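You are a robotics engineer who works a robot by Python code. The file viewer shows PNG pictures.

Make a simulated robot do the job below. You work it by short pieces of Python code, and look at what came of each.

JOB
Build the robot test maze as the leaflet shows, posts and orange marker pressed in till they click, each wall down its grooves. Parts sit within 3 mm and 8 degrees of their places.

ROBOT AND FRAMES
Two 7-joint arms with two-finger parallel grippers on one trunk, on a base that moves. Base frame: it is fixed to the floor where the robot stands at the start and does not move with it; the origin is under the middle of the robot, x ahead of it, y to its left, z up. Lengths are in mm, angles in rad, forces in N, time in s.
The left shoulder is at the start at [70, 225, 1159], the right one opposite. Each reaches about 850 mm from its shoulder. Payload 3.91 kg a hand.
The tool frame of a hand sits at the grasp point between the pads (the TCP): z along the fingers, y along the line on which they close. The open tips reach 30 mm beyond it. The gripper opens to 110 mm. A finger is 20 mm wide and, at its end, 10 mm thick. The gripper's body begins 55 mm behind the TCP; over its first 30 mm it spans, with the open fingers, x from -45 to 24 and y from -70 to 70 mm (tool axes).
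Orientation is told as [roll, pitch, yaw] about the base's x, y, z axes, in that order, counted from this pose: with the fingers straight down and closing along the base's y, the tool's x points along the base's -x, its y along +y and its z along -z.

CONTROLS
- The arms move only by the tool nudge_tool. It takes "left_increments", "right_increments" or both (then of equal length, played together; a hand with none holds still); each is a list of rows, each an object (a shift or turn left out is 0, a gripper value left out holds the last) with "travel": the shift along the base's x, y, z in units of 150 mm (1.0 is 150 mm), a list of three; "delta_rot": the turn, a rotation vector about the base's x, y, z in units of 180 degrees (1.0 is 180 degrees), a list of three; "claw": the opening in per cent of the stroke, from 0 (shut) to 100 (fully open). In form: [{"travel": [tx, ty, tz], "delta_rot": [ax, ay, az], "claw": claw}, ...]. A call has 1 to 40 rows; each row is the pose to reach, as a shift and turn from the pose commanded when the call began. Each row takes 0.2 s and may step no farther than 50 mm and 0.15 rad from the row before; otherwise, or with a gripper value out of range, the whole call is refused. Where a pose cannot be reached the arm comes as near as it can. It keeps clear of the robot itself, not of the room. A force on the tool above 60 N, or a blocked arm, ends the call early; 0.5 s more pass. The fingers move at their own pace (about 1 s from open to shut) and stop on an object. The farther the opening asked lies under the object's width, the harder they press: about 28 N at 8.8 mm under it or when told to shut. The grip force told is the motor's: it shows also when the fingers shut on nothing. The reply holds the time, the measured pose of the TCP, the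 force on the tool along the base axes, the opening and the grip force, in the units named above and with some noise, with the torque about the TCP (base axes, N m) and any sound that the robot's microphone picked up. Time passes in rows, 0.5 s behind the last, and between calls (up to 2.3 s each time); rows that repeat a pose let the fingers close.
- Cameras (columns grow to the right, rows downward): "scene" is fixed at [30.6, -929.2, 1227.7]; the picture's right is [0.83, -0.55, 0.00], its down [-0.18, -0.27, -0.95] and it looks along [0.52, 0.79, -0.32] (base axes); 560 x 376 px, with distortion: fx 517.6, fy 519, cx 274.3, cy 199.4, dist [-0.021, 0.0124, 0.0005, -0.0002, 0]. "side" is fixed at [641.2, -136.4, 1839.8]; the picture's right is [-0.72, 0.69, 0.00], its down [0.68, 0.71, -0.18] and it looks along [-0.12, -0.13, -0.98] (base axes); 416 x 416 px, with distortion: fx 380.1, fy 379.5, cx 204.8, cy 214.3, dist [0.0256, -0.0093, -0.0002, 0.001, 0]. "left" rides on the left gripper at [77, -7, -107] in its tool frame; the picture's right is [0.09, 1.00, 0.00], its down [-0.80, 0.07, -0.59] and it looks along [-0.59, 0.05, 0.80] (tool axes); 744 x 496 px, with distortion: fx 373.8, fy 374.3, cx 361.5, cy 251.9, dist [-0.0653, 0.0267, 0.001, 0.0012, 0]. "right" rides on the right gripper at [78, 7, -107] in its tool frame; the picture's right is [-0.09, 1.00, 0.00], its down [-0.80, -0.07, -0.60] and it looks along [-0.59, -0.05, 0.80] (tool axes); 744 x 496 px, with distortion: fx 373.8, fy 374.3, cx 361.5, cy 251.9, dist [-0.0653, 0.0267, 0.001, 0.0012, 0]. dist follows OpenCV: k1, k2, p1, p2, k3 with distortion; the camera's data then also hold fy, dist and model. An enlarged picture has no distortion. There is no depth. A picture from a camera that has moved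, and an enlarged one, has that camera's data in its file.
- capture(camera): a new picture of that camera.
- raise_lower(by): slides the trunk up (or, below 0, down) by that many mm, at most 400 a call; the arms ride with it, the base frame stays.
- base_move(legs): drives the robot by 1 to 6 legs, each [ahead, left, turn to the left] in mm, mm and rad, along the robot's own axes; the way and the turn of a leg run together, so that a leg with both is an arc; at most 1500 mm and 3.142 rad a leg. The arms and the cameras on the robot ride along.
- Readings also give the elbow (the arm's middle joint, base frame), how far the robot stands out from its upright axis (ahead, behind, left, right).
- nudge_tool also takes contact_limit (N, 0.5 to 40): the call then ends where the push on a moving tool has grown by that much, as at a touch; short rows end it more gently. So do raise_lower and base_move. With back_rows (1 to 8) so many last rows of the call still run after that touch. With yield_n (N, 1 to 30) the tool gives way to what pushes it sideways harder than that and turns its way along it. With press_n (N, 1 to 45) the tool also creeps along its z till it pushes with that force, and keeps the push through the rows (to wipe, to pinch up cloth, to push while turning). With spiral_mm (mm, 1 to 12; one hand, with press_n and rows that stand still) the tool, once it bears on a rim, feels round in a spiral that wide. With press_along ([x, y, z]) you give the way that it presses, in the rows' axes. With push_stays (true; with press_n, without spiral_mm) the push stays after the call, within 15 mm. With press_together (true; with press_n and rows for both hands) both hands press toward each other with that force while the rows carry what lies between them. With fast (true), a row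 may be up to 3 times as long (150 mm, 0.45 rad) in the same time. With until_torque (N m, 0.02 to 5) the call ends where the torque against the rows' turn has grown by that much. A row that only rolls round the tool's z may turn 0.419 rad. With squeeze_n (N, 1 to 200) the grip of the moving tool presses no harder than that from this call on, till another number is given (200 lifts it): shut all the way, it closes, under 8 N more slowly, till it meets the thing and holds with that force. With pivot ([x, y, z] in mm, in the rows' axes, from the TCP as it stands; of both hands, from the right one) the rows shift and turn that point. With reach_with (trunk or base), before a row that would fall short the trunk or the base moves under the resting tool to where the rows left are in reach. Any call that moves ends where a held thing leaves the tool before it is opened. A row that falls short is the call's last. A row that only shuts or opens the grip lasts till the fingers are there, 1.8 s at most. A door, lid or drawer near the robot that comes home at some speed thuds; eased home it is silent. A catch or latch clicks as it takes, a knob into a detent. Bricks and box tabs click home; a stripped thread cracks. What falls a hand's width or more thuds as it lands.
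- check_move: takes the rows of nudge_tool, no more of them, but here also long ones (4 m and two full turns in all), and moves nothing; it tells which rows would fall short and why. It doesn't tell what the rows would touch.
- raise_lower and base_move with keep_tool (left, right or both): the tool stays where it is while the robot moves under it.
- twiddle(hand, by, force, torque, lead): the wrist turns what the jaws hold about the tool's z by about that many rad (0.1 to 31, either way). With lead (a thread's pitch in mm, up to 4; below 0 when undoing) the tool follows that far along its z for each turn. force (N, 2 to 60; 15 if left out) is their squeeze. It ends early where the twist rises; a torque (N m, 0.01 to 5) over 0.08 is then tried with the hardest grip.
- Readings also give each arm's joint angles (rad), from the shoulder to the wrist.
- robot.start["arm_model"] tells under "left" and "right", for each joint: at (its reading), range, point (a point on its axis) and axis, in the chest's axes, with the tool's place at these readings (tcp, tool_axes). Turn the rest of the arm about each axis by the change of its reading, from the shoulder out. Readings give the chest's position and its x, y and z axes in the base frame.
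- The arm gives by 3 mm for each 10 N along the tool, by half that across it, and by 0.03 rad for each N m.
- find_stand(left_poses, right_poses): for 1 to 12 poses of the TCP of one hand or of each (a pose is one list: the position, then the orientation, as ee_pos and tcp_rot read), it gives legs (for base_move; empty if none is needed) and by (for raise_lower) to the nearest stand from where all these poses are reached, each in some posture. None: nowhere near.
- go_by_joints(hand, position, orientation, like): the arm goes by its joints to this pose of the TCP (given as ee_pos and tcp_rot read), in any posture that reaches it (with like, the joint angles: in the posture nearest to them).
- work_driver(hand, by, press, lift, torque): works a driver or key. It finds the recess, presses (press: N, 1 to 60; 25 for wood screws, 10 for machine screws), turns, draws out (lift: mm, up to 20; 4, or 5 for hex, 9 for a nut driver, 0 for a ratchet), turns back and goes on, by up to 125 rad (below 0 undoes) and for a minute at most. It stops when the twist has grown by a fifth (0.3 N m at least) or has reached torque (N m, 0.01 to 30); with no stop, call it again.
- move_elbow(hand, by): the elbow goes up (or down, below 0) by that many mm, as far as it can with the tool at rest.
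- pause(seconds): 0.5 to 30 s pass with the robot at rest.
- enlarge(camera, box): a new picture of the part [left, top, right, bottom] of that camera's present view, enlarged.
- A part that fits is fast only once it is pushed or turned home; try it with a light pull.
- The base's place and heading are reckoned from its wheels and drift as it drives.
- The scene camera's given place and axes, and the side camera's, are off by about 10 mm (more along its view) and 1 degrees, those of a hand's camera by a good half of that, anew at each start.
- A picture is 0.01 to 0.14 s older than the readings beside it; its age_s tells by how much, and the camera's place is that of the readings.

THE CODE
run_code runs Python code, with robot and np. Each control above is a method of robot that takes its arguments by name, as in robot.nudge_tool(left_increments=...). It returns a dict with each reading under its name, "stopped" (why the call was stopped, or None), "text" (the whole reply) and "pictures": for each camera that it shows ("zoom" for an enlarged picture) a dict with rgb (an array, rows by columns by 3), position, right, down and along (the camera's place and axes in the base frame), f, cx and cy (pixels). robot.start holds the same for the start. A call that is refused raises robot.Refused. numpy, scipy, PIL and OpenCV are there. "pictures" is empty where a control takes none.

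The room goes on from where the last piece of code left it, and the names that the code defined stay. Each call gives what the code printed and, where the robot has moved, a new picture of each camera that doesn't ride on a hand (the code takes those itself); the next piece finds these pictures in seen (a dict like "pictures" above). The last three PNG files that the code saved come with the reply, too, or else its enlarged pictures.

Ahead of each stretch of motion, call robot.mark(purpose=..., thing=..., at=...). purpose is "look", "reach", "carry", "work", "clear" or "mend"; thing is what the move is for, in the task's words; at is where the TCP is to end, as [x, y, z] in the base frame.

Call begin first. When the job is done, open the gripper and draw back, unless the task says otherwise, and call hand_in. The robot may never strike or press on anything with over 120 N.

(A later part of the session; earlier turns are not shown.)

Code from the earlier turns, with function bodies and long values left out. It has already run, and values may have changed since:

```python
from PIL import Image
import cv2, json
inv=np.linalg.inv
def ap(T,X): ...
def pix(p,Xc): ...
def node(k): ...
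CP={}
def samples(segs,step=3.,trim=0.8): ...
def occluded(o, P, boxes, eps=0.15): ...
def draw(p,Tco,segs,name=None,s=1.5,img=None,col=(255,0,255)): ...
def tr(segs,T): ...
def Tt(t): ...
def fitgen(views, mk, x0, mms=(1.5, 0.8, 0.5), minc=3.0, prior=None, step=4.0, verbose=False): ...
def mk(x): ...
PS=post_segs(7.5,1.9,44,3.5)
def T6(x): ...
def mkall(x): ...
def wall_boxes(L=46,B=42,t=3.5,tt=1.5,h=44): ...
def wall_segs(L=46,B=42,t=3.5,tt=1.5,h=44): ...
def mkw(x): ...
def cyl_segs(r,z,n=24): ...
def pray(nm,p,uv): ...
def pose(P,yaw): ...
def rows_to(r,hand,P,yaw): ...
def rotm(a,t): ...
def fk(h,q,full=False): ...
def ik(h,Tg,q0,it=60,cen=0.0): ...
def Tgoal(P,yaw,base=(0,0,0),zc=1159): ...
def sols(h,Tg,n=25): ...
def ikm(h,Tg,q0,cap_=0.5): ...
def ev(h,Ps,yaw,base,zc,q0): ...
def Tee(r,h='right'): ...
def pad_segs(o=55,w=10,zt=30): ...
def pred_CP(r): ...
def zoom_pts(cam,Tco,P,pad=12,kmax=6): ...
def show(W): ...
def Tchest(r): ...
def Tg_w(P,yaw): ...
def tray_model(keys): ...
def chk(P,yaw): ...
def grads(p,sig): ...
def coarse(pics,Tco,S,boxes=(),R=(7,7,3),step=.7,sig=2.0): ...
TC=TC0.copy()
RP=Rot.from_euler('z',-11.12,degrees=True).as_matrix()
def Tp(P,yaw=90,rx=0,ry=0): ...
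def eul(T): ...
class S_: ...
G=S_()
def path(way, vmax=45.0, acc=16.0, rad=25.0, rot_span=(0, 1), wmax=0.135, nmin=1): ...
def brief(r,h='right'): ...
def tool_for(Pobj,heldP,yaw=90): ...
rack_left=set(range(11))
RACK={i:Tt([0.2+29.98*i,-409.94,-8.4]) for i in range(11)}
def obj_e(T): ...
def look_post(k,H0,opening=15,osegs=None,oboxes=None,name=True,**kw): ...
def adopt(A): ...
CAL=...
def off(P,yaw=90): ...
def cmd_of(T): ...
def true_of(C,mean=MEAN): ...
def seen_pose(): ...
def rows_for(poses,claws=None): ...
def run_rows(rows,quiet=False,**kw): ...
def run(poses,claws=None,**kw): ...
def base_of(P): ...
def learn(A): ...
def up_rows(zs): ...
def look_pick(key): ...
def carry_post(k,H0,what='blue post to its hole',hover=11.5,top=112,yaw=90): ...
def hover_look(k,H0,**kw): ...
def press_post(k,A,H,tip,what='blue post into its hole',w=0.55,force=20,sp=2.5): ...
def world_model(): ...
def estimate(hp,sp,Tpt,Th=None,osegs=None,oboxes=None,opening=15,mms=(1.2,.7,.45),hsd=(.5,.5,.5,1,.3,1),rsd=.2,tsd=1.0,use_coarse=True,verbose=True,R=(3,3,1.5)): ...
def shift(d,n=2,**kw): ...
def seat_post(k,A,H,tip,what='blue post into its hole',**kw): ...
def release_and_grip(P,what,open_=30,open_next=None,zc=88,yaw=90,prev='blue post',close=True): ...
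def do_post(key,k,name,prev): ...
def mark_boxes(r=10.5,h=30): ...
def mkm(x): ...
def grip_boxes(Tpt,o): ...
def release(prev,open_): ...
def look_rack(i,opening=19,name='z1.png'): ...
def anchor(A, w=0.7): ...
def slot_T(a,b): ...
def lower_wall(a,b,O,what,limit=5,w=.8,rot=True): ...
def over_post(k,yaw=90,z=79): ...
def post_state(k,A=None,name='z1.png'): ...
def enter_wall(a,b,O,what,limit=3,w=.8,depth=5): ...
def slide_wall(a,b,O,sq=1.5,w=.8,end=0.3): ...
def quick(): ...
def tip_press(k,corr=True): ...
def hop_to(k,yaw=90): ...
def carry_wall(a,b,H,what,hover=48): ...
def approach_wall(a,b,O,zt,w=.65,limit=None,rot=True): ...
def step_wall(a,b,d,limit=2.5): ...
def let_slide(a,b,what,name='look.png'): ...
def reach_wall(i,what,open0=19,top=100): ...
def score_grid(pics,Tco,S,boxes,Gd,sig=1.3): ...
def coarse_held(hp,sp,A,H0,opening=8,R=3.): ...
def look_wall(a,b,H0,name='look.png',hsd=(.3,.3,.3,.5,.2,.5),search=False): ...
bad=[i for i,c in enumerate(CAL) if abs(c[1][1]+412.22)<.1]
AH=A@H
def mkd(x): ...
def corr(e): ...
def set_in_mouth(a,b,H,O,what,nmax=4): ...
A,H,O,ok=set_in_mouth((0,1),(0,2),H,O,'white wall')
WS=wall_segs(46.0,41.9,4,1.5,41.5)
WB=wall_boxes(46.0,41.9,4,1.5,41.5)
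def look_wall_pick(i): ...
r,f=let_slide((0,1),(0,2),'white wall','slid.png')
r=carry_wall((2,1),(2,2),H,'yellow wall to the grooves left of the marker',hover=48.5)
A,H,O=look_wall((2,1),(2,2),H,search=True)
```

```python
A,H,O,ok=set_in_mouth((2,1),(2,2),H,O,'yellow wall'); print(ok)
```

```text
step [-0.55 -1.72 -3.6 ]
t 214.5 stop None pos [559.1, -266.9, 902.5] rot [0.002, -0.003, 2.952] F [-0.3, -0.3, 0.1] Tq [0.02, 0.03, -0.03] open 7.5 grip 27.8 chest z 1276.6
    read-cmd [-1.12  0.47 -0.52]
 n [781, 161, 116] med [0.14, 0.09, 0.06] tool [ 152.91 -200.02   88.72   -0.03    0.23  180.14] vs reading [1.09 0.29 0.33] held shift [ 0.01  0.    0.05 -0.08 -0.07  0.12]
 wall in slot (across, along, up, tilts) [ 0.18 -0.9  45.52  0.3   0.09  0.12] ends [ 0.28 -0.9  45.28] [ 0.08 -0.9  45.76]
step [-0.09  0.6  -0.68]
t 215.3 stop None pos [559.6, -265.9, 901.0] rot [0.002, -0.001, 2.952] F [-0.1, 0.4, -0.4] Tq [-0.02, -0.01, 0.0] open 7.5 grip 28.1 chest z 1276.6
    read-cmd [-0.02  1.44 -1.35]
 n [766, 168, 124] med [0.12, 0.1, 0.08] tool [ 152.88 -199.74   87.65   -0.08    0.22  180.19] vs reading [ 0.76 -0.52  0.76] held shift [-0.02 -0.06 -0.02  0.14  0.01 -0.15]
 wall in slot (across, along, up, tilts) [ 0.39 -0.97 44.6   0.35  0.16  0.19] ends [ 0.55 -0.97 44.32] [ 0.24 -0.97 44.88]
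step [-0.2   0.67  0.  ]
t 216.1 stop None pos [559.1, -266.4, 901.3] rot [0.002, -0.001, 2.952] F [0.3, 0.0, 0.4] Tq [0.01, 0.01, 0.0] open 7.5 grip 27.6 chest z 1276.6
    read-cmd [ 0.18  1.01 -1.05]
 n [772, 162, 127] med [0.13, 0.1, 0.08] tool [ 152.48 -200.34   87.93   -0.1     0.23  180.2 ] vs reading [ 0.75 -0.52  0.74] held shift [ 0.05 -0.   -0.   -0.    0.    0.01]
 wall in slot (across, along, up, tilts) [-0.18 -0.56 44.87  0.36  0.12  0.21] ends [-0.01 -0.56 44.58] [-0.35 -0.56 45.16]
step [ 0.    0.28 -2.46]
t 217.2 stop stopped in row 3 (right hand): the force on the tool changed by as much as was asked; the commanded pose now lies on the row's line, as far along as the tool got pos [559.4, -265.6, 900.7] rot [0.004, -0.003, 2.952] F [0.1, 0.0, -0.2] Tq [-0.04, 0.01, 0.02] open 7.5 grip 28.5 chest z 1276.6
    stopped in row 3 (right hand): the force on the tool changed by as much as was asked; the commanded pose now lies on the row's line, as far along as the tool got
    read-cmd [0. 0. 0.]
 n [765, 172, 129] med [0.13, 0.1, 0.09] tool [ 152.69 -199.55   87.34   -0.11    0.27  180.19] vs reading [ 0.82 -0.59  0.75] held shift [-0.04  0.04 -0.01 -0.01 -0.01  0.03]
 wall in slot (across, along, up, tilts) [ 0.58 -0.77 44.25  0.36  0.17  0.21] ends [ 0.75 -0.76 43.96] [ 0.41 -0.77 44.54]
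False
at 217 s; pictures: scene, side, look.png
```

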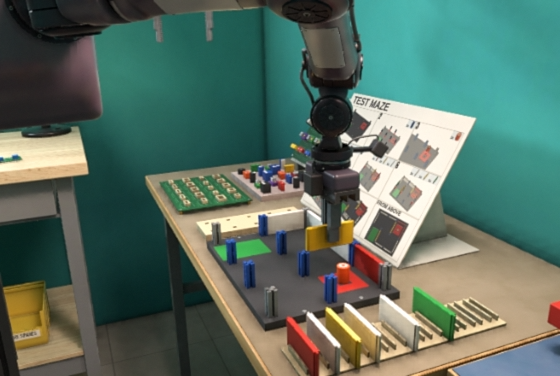

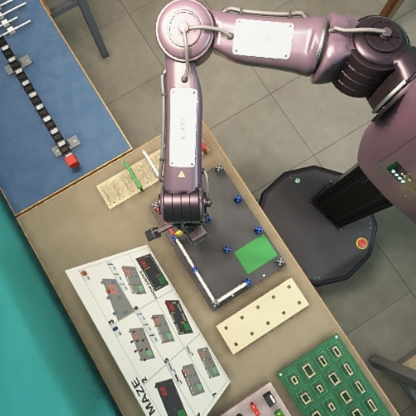

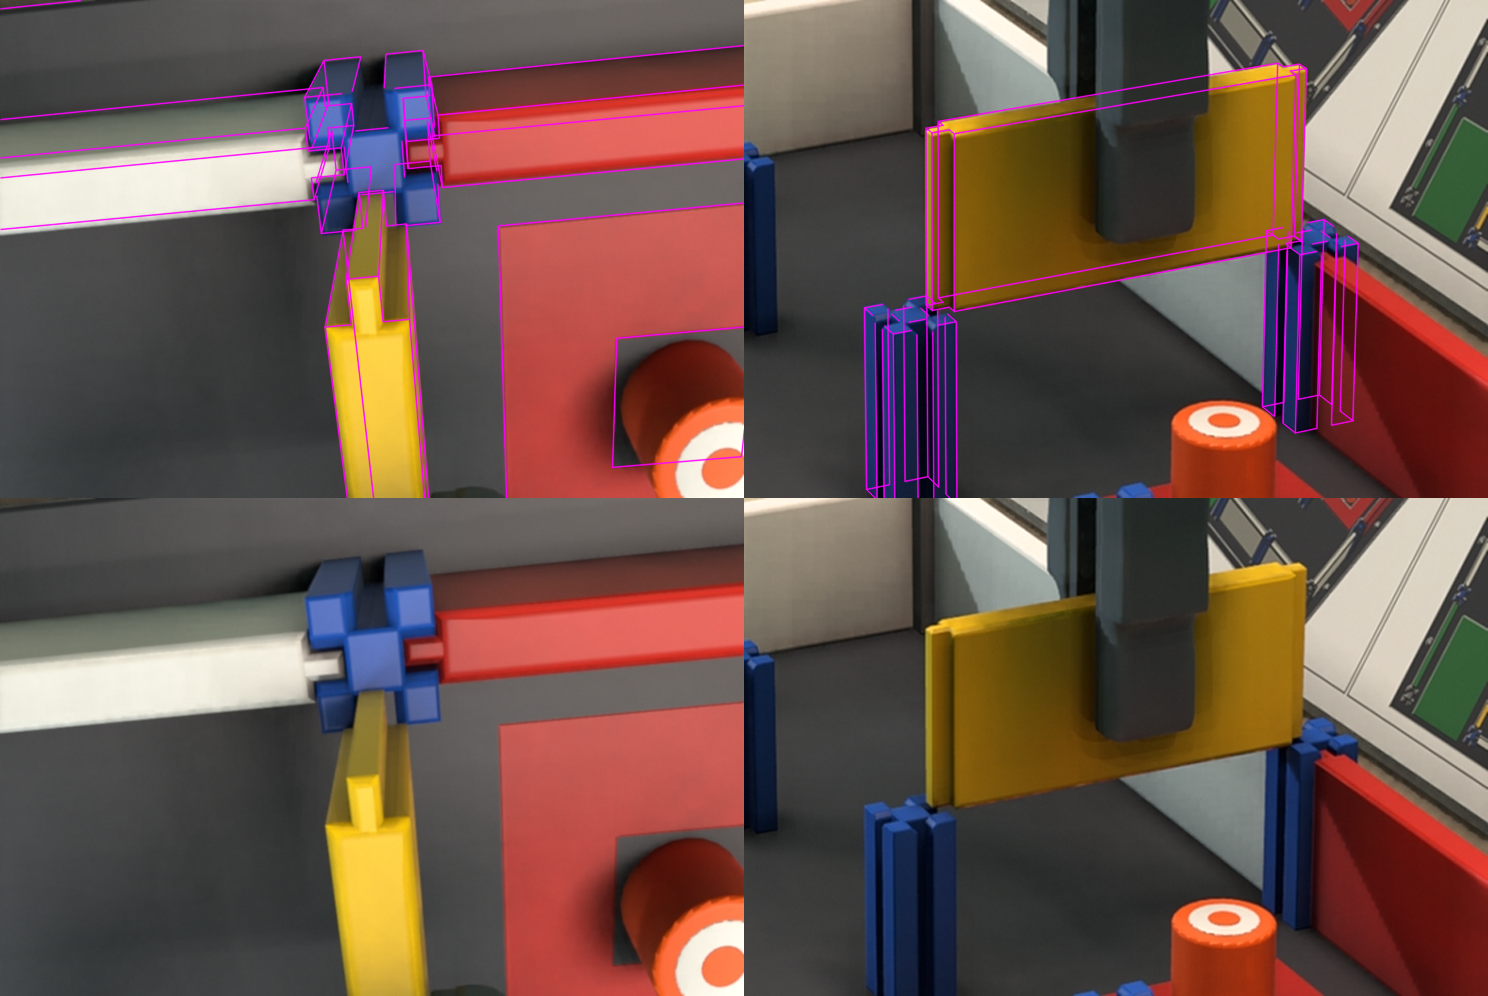

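```python
def step_wall(a,b,d,limit=2.5,prof=((.8,.4),(1,1),(1,1))):
    Ts,yaw=slot_T(a,b); d=Ts[:3,:3]@np.array(d,float)
    rows=[{'travel':[float(v) for v in RP@(d*[fc,fc,fz])/150]} for fc,fz in prof]
    return run_rows(rows,contact_limit=limit)
r=step_wall((2,1),(2,2),[-.45,.8,-1.7],prof=((1,-.15),(1,.35),(1,1),(1,1)))
A,H,O=look_wall((2,1),(2,2),H)
```

```text
t 218.2 stop None pos [560.1, -267.7, 898.9] rot [0.002, -0.001, 2.952] F [0.0, -0.2, 0.1] Tq [0.03, -0.02, 0.01] open 7.5 grip 27.6 chest z 1276.6
    read-cmd [ 1.57 -1.81 -0.1 ]
 n [782, 164, 117] med [0.13, 0.11, 0.06] tool [ 152.16 -200.84   85.81   -0.09    0.25  180.2 ] vs reading [-0.81  0.04  1.02] held shift [-0.02 -0.03  0.07 -0.01 -0.02 -0.03]
 wall in slot (across, along, up, tilts) [-0.69 -0.21 42.75  0.37  0.17  0.14] ends [-0.57 -0.21 42.46] [-0.8  -0.22 43.05]
at 218 s; pictures: scene, side, look.png
```

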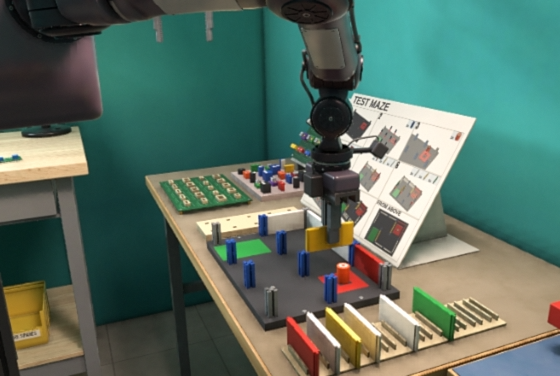

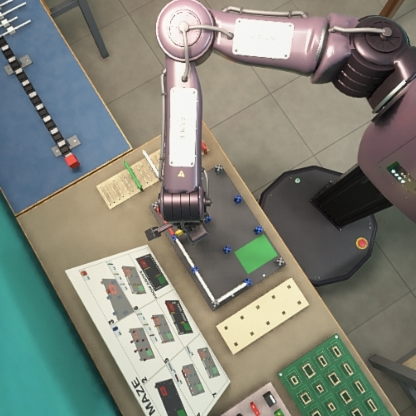

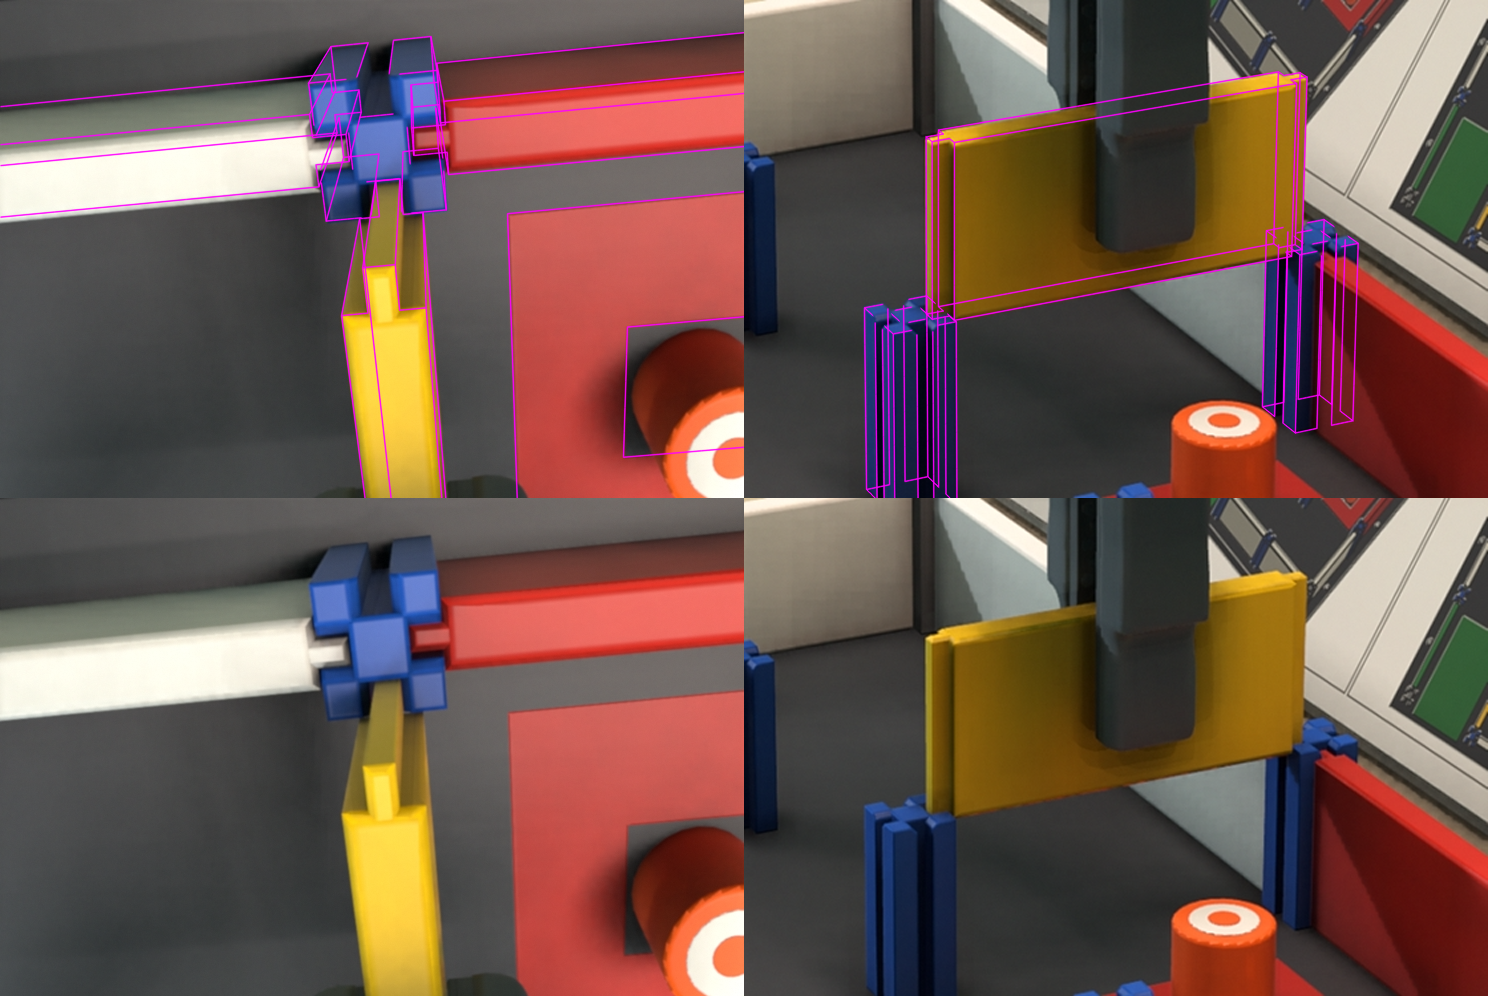

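```python
r,f=let_slide((2,1),(2,2),'yellow wall','slid.png'); assert abs(f[1])<1.2 and 'pop' not in r['text']
H=reach_wall(0,'red wall')
r=carry_wall((3,1),(3,2),H,'red wall to the right far grooves',hover=48)
A,H,O=look_wall((3,1),(3,2),H,search=True); learn(A)
```

```text
t 218.9 stop None pos [559.8, -267.9, 898.5] rot [0.002, -0.003, 2.952] F [-0.3, 0.0, -0.1] Tq [0.01, 0.01, 0.01] open 12.1 grip 0.1 chest z 1276.6
    read-cmd [ 1.27 -2.01 -0.5 ]
 wall across, height, tilt [0.01 0.46 0.71] 86 0.19 heard None
t 223.2 stop None pos [368.1, -445.1, 851.1] rot [-0.003, 0.006, 1.379] F [0.6, -0.3, 0.1] Tq [0.02, 0.04, -0.01] open 7.4 grip 27.9 chest z 1278.4
    read-cmd [-2.3  -1.38  0.71]
 wall in tool [-1.9  -0.1  46.36] [0.  0.1 0. ]
t 227.3 stop None pos [539.0, -365.2, 908.4] rot [0.005, 0.007, 2.947] F [-1.1, 0.5, 0.1] Tq [0.03, 0.0, 0.02] open 7.4 grip 27.9 chest z 1281.0
    read-cmd [-0.95 -0.24 -0.73]
 held search [ 0.   -0.25  0.  ]
 n [812, 173, 132] med [0.11, 0.08, 0.09] tool [ 151.28 -300.16   94.65   -0.2    -0.16  179.93] vs reading [0.27 0.36 0.57] held shift [-0.01  0.09 -0.07 -0.13 -0.07  0.17]
 wall in slot (across, along, up, tilts) [-0.15  0.29 48.11 -0.25  0.21  0.01] ends [-0.15  0.29 48.31] [-0.16  0.29 47.91]
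at 227 s; pictures: scene, side, slid.png, pick.png, look.png
```

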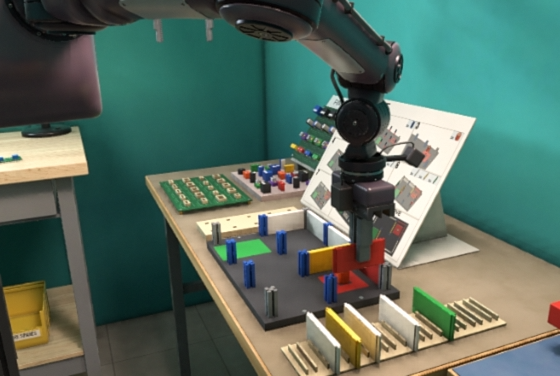

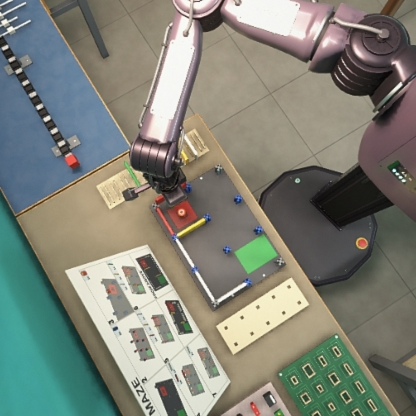

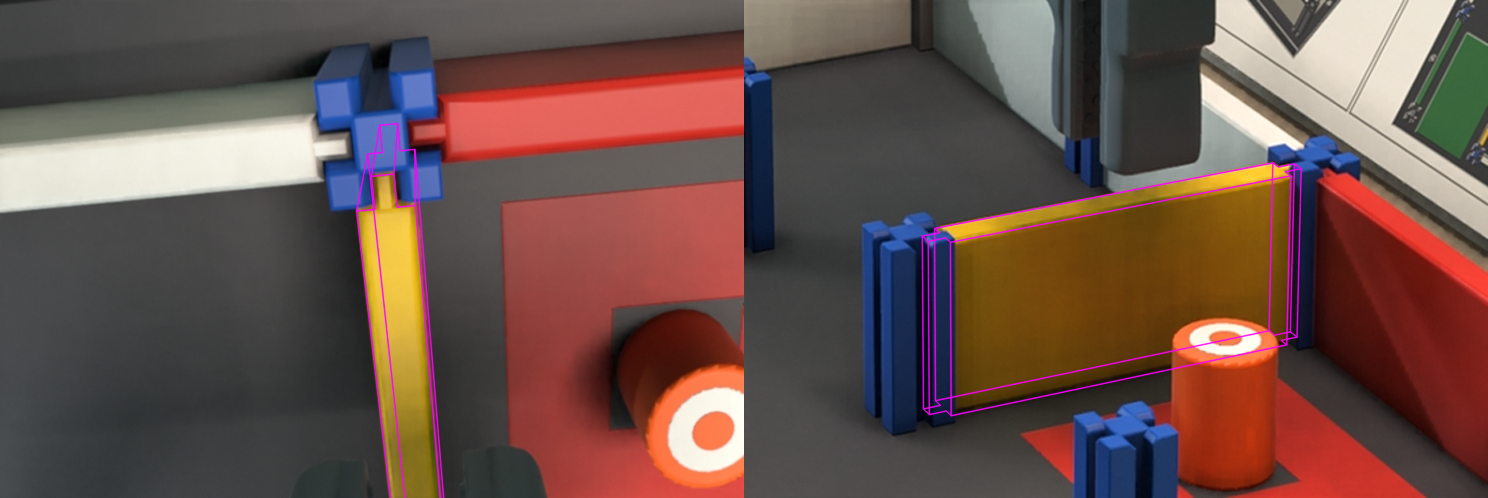

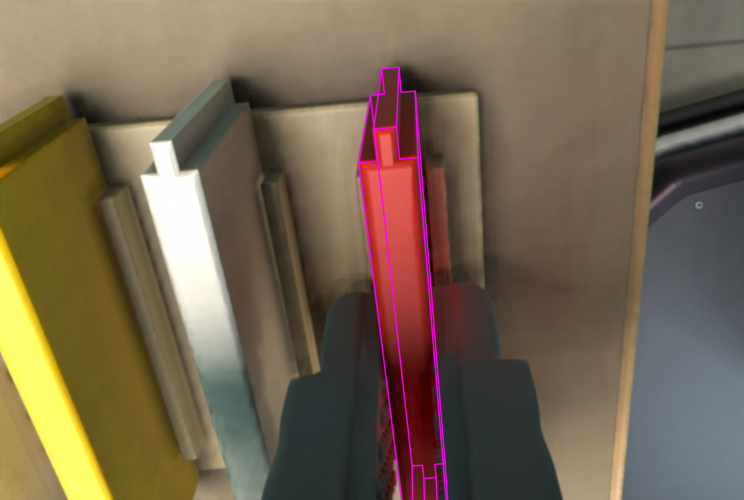

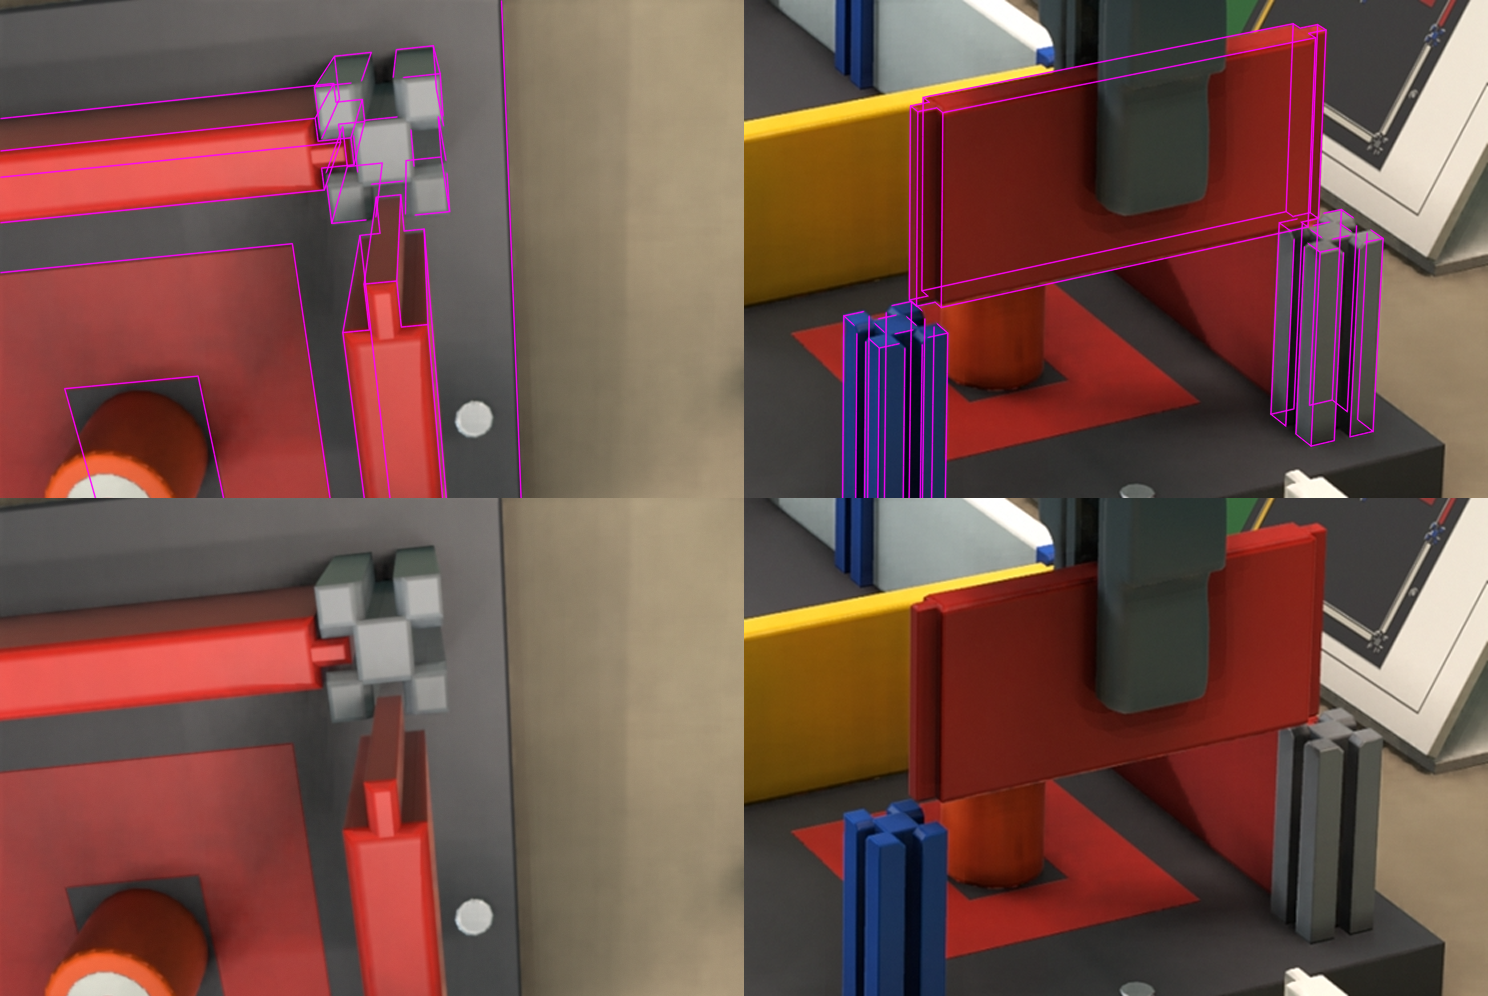

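```python
def set_in_mouth(a,b,H,O,what,nmax=4):
    robot.mark(purpose='work',thing=what+' into its groove mouths',at=base_of(G.true[:3,3]-[0,0,O[2,3]-42.9]))
    A_=None
    for it in range(nmax+1):
        e=obj_e(O); E=[ap(O,[0,46,0]),ap(O,[0,-46,0])]; zhi=max(E[0][2],E[1][2]); zlo=min(E[0][2],E[1][2]); big=max(abs(e[0]),abs(e[1]))
        if zhi<43.6: return A_,H,O,True
        if it==nmax: break
        ca=corr(e[0]) if abs(e[0])>.35 else 0; cl=-e[1]*.8 if abs(e[1])>.2 else 0
        if big>1.3 and zlo>45.5: d=[corr(e[0]),corr(e[1]),45.2-zlo]; prof=((.8,.4),(1,1),(1,1))
        else:
            gap=max(zlo-44,0); dz=42.95-zhi; d=[ca,cl,dz]
            f1=(gap*.5)/-dz if gap>.5 else (-.15 if abs(e[1])>.45 else .1); f2=max(gap+.1,.6)/-dz
            prof=((1,f1),(1,min(f2,1)),(1,1),(1,1))
        print('step',np.array(d)); r=step_wall(a,b,d,prof=prof)
        A_,H,O=look_wall(a,b,H)
        if 'pop' in r['text']: return A_,H,O,False
    return A_,H,O,False
A,H,O,ok=set_in_mouth((3,1),(3,2),H,O,'red wall'); print(ok)
```

```text
step [ 0.   -0.24 -5.36]
t 228.7 stop stopped in row 4 (right hand): the force on the tool changed by as much as was asked; the commanded pose now lies on the row's line, as far along as the tool got pos [540.4, -366.3, 903.4] rot [0.005, 0.009, 2.947] F [-0.2, -0.7, 0.5] Tq [-0.01, -0.03, 0.0] open 7.4 grip 28.2 chest z 1281.0
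    stopped in row 4 (right hand): the force on the tool changed by as much as was asked; the commanded pose now lies on the row's line, as far along as the tool got
    read-cmd [0. 0. 0.]
 n [818, 170, 129] med [0.11, 0.08, 0.1] tool [ 152.08 -300.37   89.76   -0.23   -0.2   179.9 ] vs reading [-0.67  0.7   0.33] held shift [ 0.01  0.06  0.04  0.01 -0.04  0.02]
 wall in slot (across, along, up, tilts) [-0.33 -0.61 43.2  -0.35  0.22 -0.07] ends [-0.39 -0.61 43.48] [-0.28 -0.61 42.91]
True
at 229 s; pictures: scene, side, look.png
```

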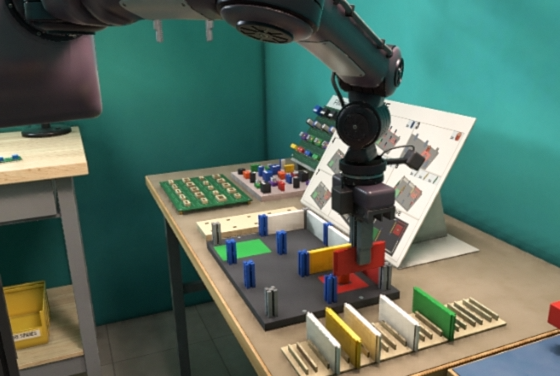

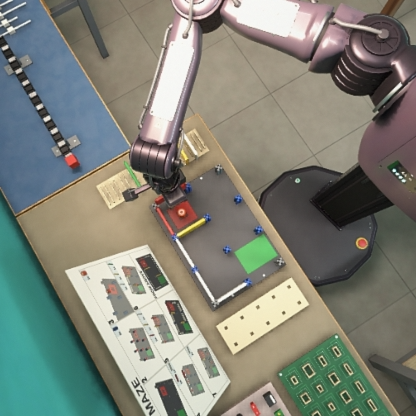

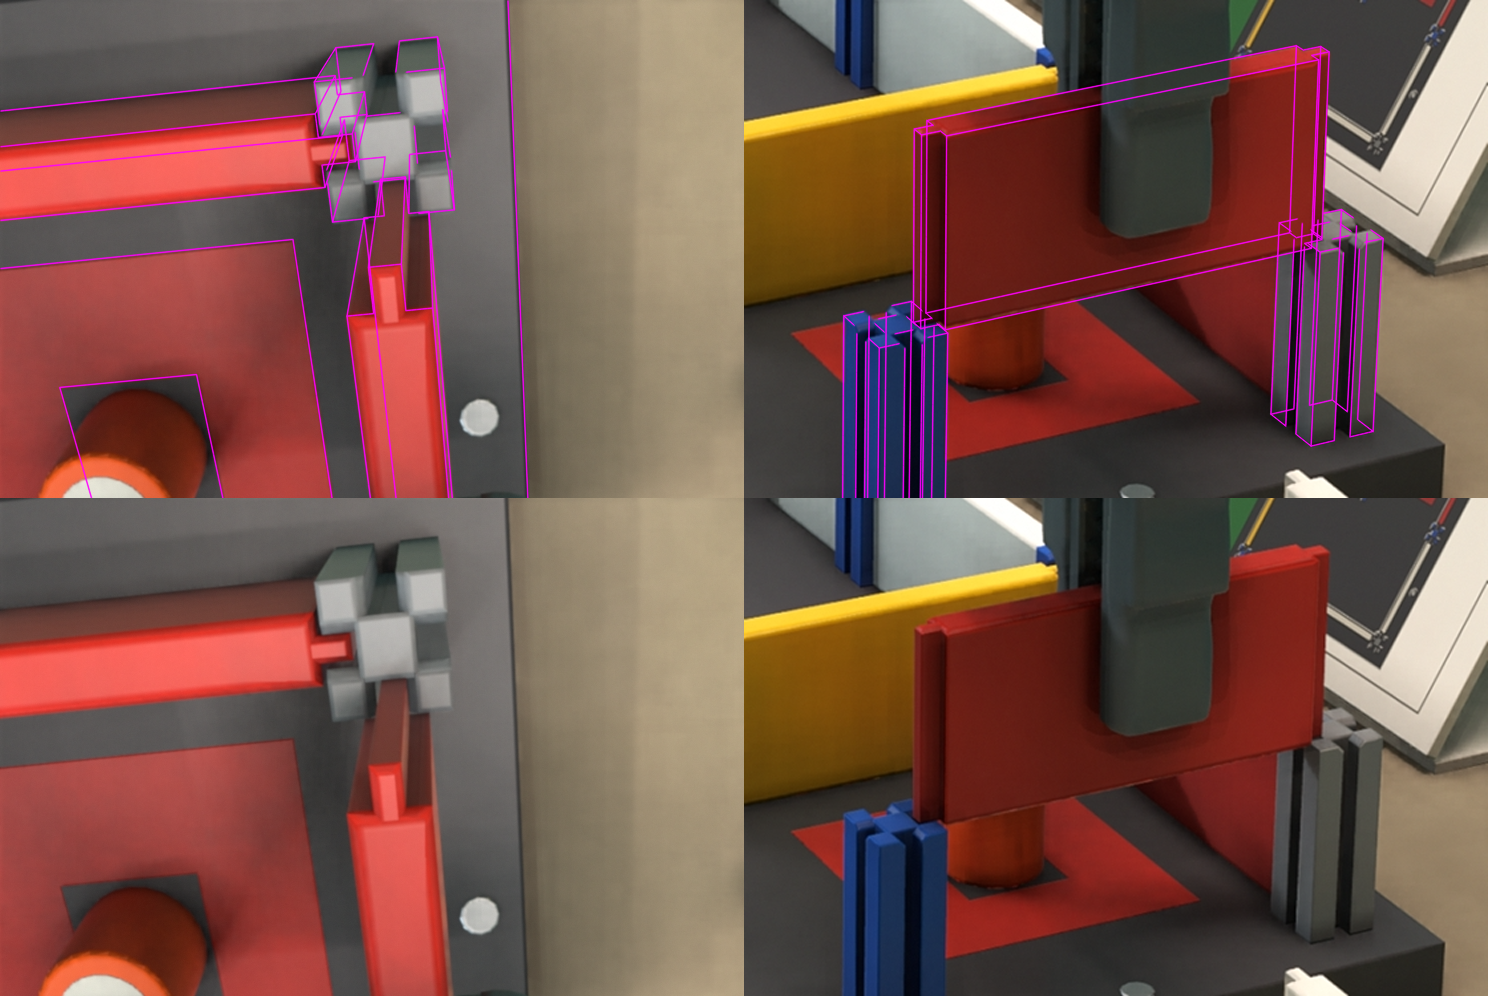

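```python
r=step_wall((3,1),(3,2),[0.1,.5,-1.0],prof=((1,0),(1,.5),(1,1),(1,1)))
A,H,O=look_wall((3,1),(3,2),H)
```

```text
t 230.1 stop stopped in row 4 (right hand): the force on the tool changed by as much as was asked; the commanded pose now lies on the row's line, as far along as the tool got pos [540.4, -366.3, 903.5] rot [0.005, 0.007, 2.947] F [-0.2, 0.7, 0.3] Tq [-0.03, 0.0, 0.01] open 7.4 grip 28.3 chest z 1280.9
    stopped in row 4 (right hand): the force on the tool changed by as much as was asked; the commanded pose now lies on the row's line, as far along as the tool got
    read-cmd [0. 0. 0.]
 n [816, 171, 127] med [0.11, 0.08, 0.1] tool [ 152.17 -300.32   89.79   -0.19   -0.16  179.92] vs reading [-0.59  0.75  0.26] held shift [ 0.    0.01  0.04 -0.   -0.02 -0.02]
 wall in slot (across, along, up, tilts) [-0.23 -0.65 43.25 -0.32  0.18 -0.08] ends [-0.3  -0.65 43.5 ] [-0.17 -0.65 42.99]
at 230 s; pictures: scene, side, look.png
```

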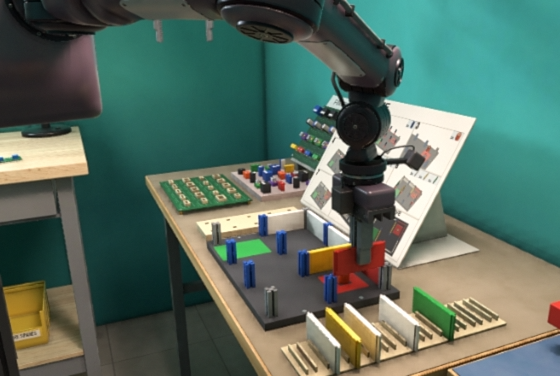

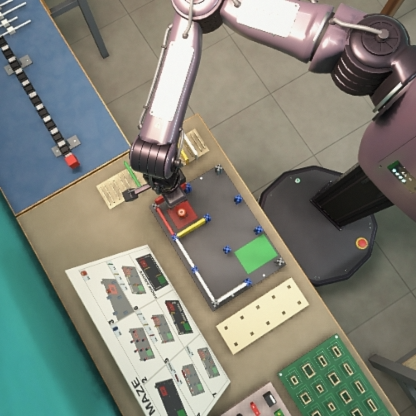

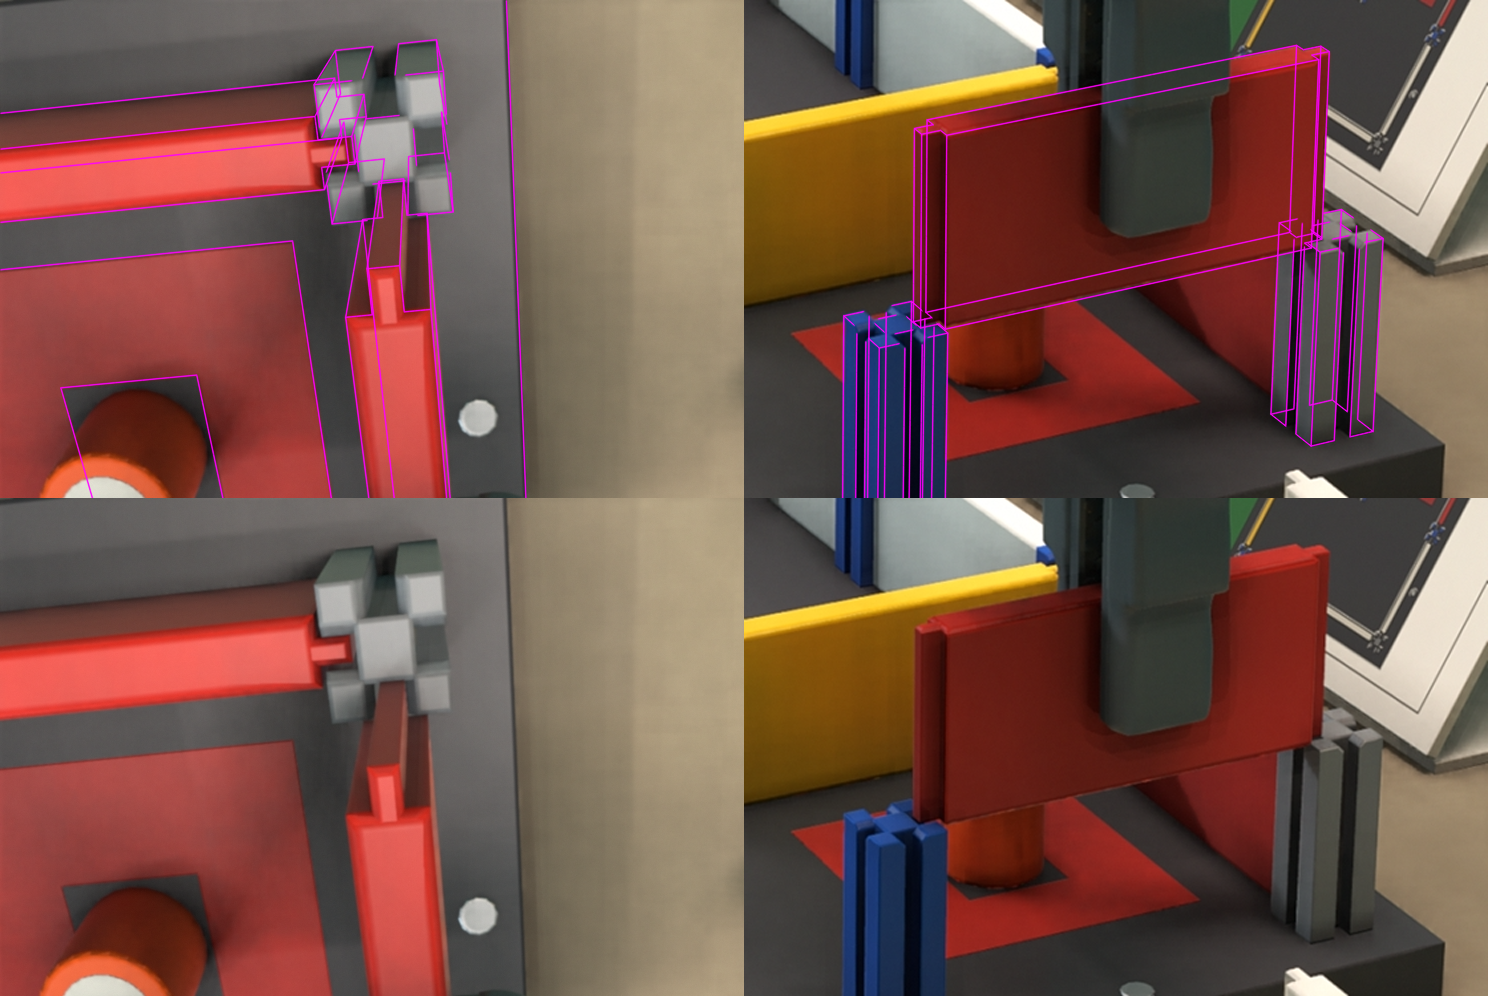

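```python
r=step_wall((3,1),(3,2),[0.1,.8,-1.2],prof=((1,-.3),(1,.1),(1,1),(1,1)))
A,H,O=look_wall((3,1),(3,2),H)
```

```text
t 231.1 stop None pos [539.2, -366.2, 901.9] rot [0.005, 0.007, 2.947] F [0.0, 0.5, 0.3] Tq [0.02, 0.01, 0.01] open 7.4 grip 28.2 chest z 1281.0
    read-cmd [-0.43 -0.15 -0.4 ]
 n [828, 169, 126] med [0.11, 0.09, 0.08] tool [ 151.49 -300.71   88.98   -0.14   -0.17  179.9 ] vs reading [-0.06  0.5   1.05] held shift [-0.   -0.01  0.03 -0.02 -0.02 -0.06]
 wall in slot (across, along, up, tilts) [-0.56  0.04 42.49 -0.32  0.13 -0.13] ends [-0.66  0.04 42.75] [-0.45  0.04 42.23]
at 231 s; pictures: scene, side, look.png
```

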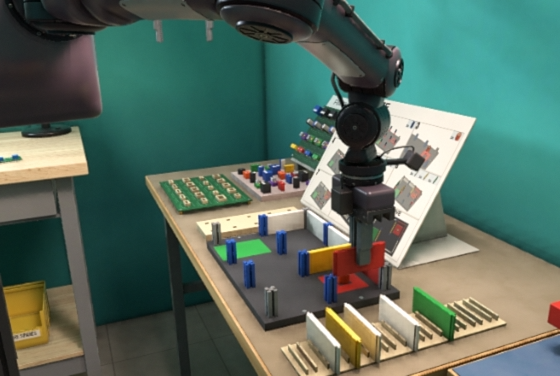

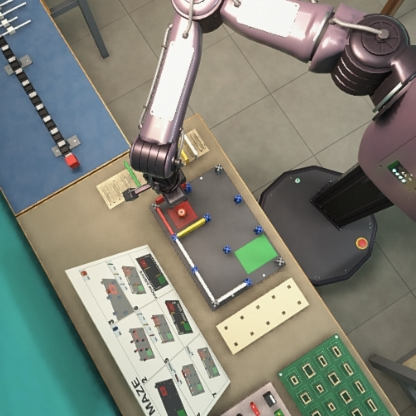

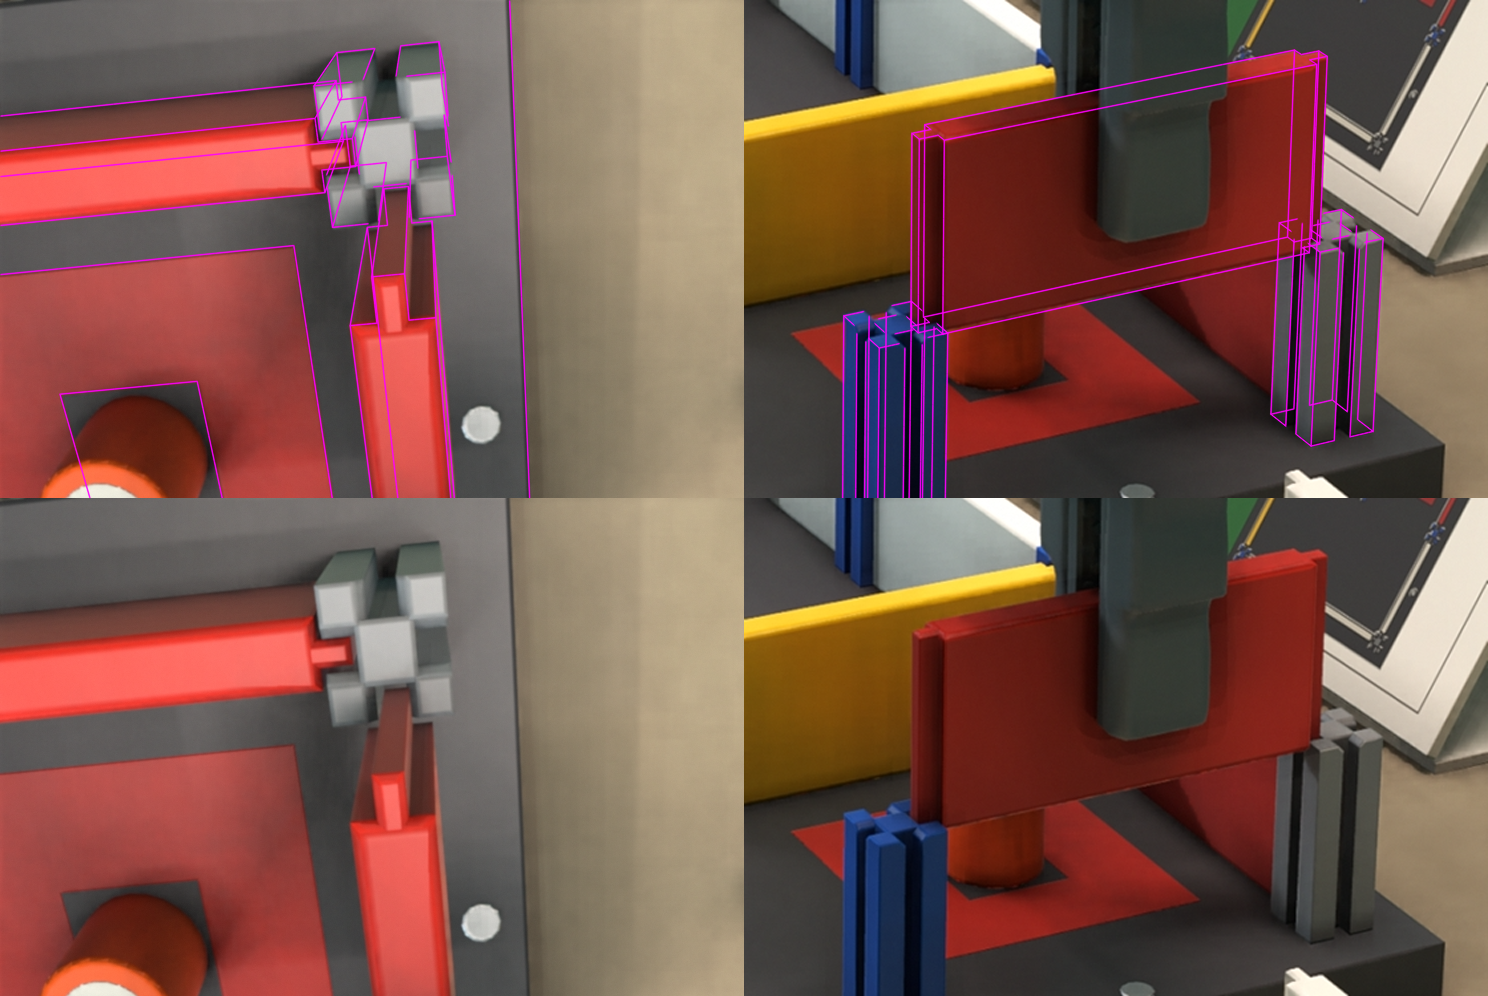

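```python
r,f=let_slide((3,1),(3,2),'red wall','slid.png'); assert abs(f[1])<1.2 and 'pop' not in r['text']
H=reach_wall(7,'green wall')
r=carry_wall((0,0),(0,1),H,'green wall to the left near grooves',hover=48)
A,H,O=look_wall((0,0),(0,1),H,search=True); learn(A)
```

```text
t 231.9 stop None pos [539.4, -366.3, 902.0] rot [0.005, 0.005, 2.946] F [0.7, 0.1, -0.8] Tq [0.0, 0.02, 0.04] open 12.3 grip 0.1 chest z 1281.0
    read-cmd [-0.23 -0.25 -0.3 ]
 wall across, height, tilt [-0.08 -0.03 -0.1 ] 101 0.07 heard None
t 236.1 stop None pos [573.6, -482.4, 849.2] rot [-0.007, 0.006, 1.375] F [0.9, 0.3, 0.5] Tq [-0.02, -0.02, -0.02] open 7.2 grip 27.8 chest z 1280.7
    read-cmd [-1.53  2.7  -0.78]
 wall in tool [ 0.64 -0.1  44.85] [0.  1.7 0. ]
t 240.4 stop None pos [496.4, -49.6, 905.7] rot [0.002, 0.002, 2.946] F [0.2, -1.0, -0.1] Tq [-0.04, 0.01, -0.01] open 7.2 grip 28.0 chest z 1277.6
    read-cmd [-0.7   1.18 -0.33]
 held search [0. 0. 1.]
 n [568, 170, 137] med [0.09, 0.07, 0.12] tool [ 48.56   2.25  92.02   0.05   0.16 179.92] vs reading [ 0.12  1.33 -0.96] held shift [ 0.19 -0.12 -0.    0.08 -0.06  0.13]
 wall in slot (across, along, up, tilts) [ 2.59  0.93 48.04  0.28 -0.24 -0.08] ends [ 2.53  0.93 47.82] [ 2.66  0.93 48.27]
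at 240 s; pictures: scene, side, slid.png, pick.png, look.png
```

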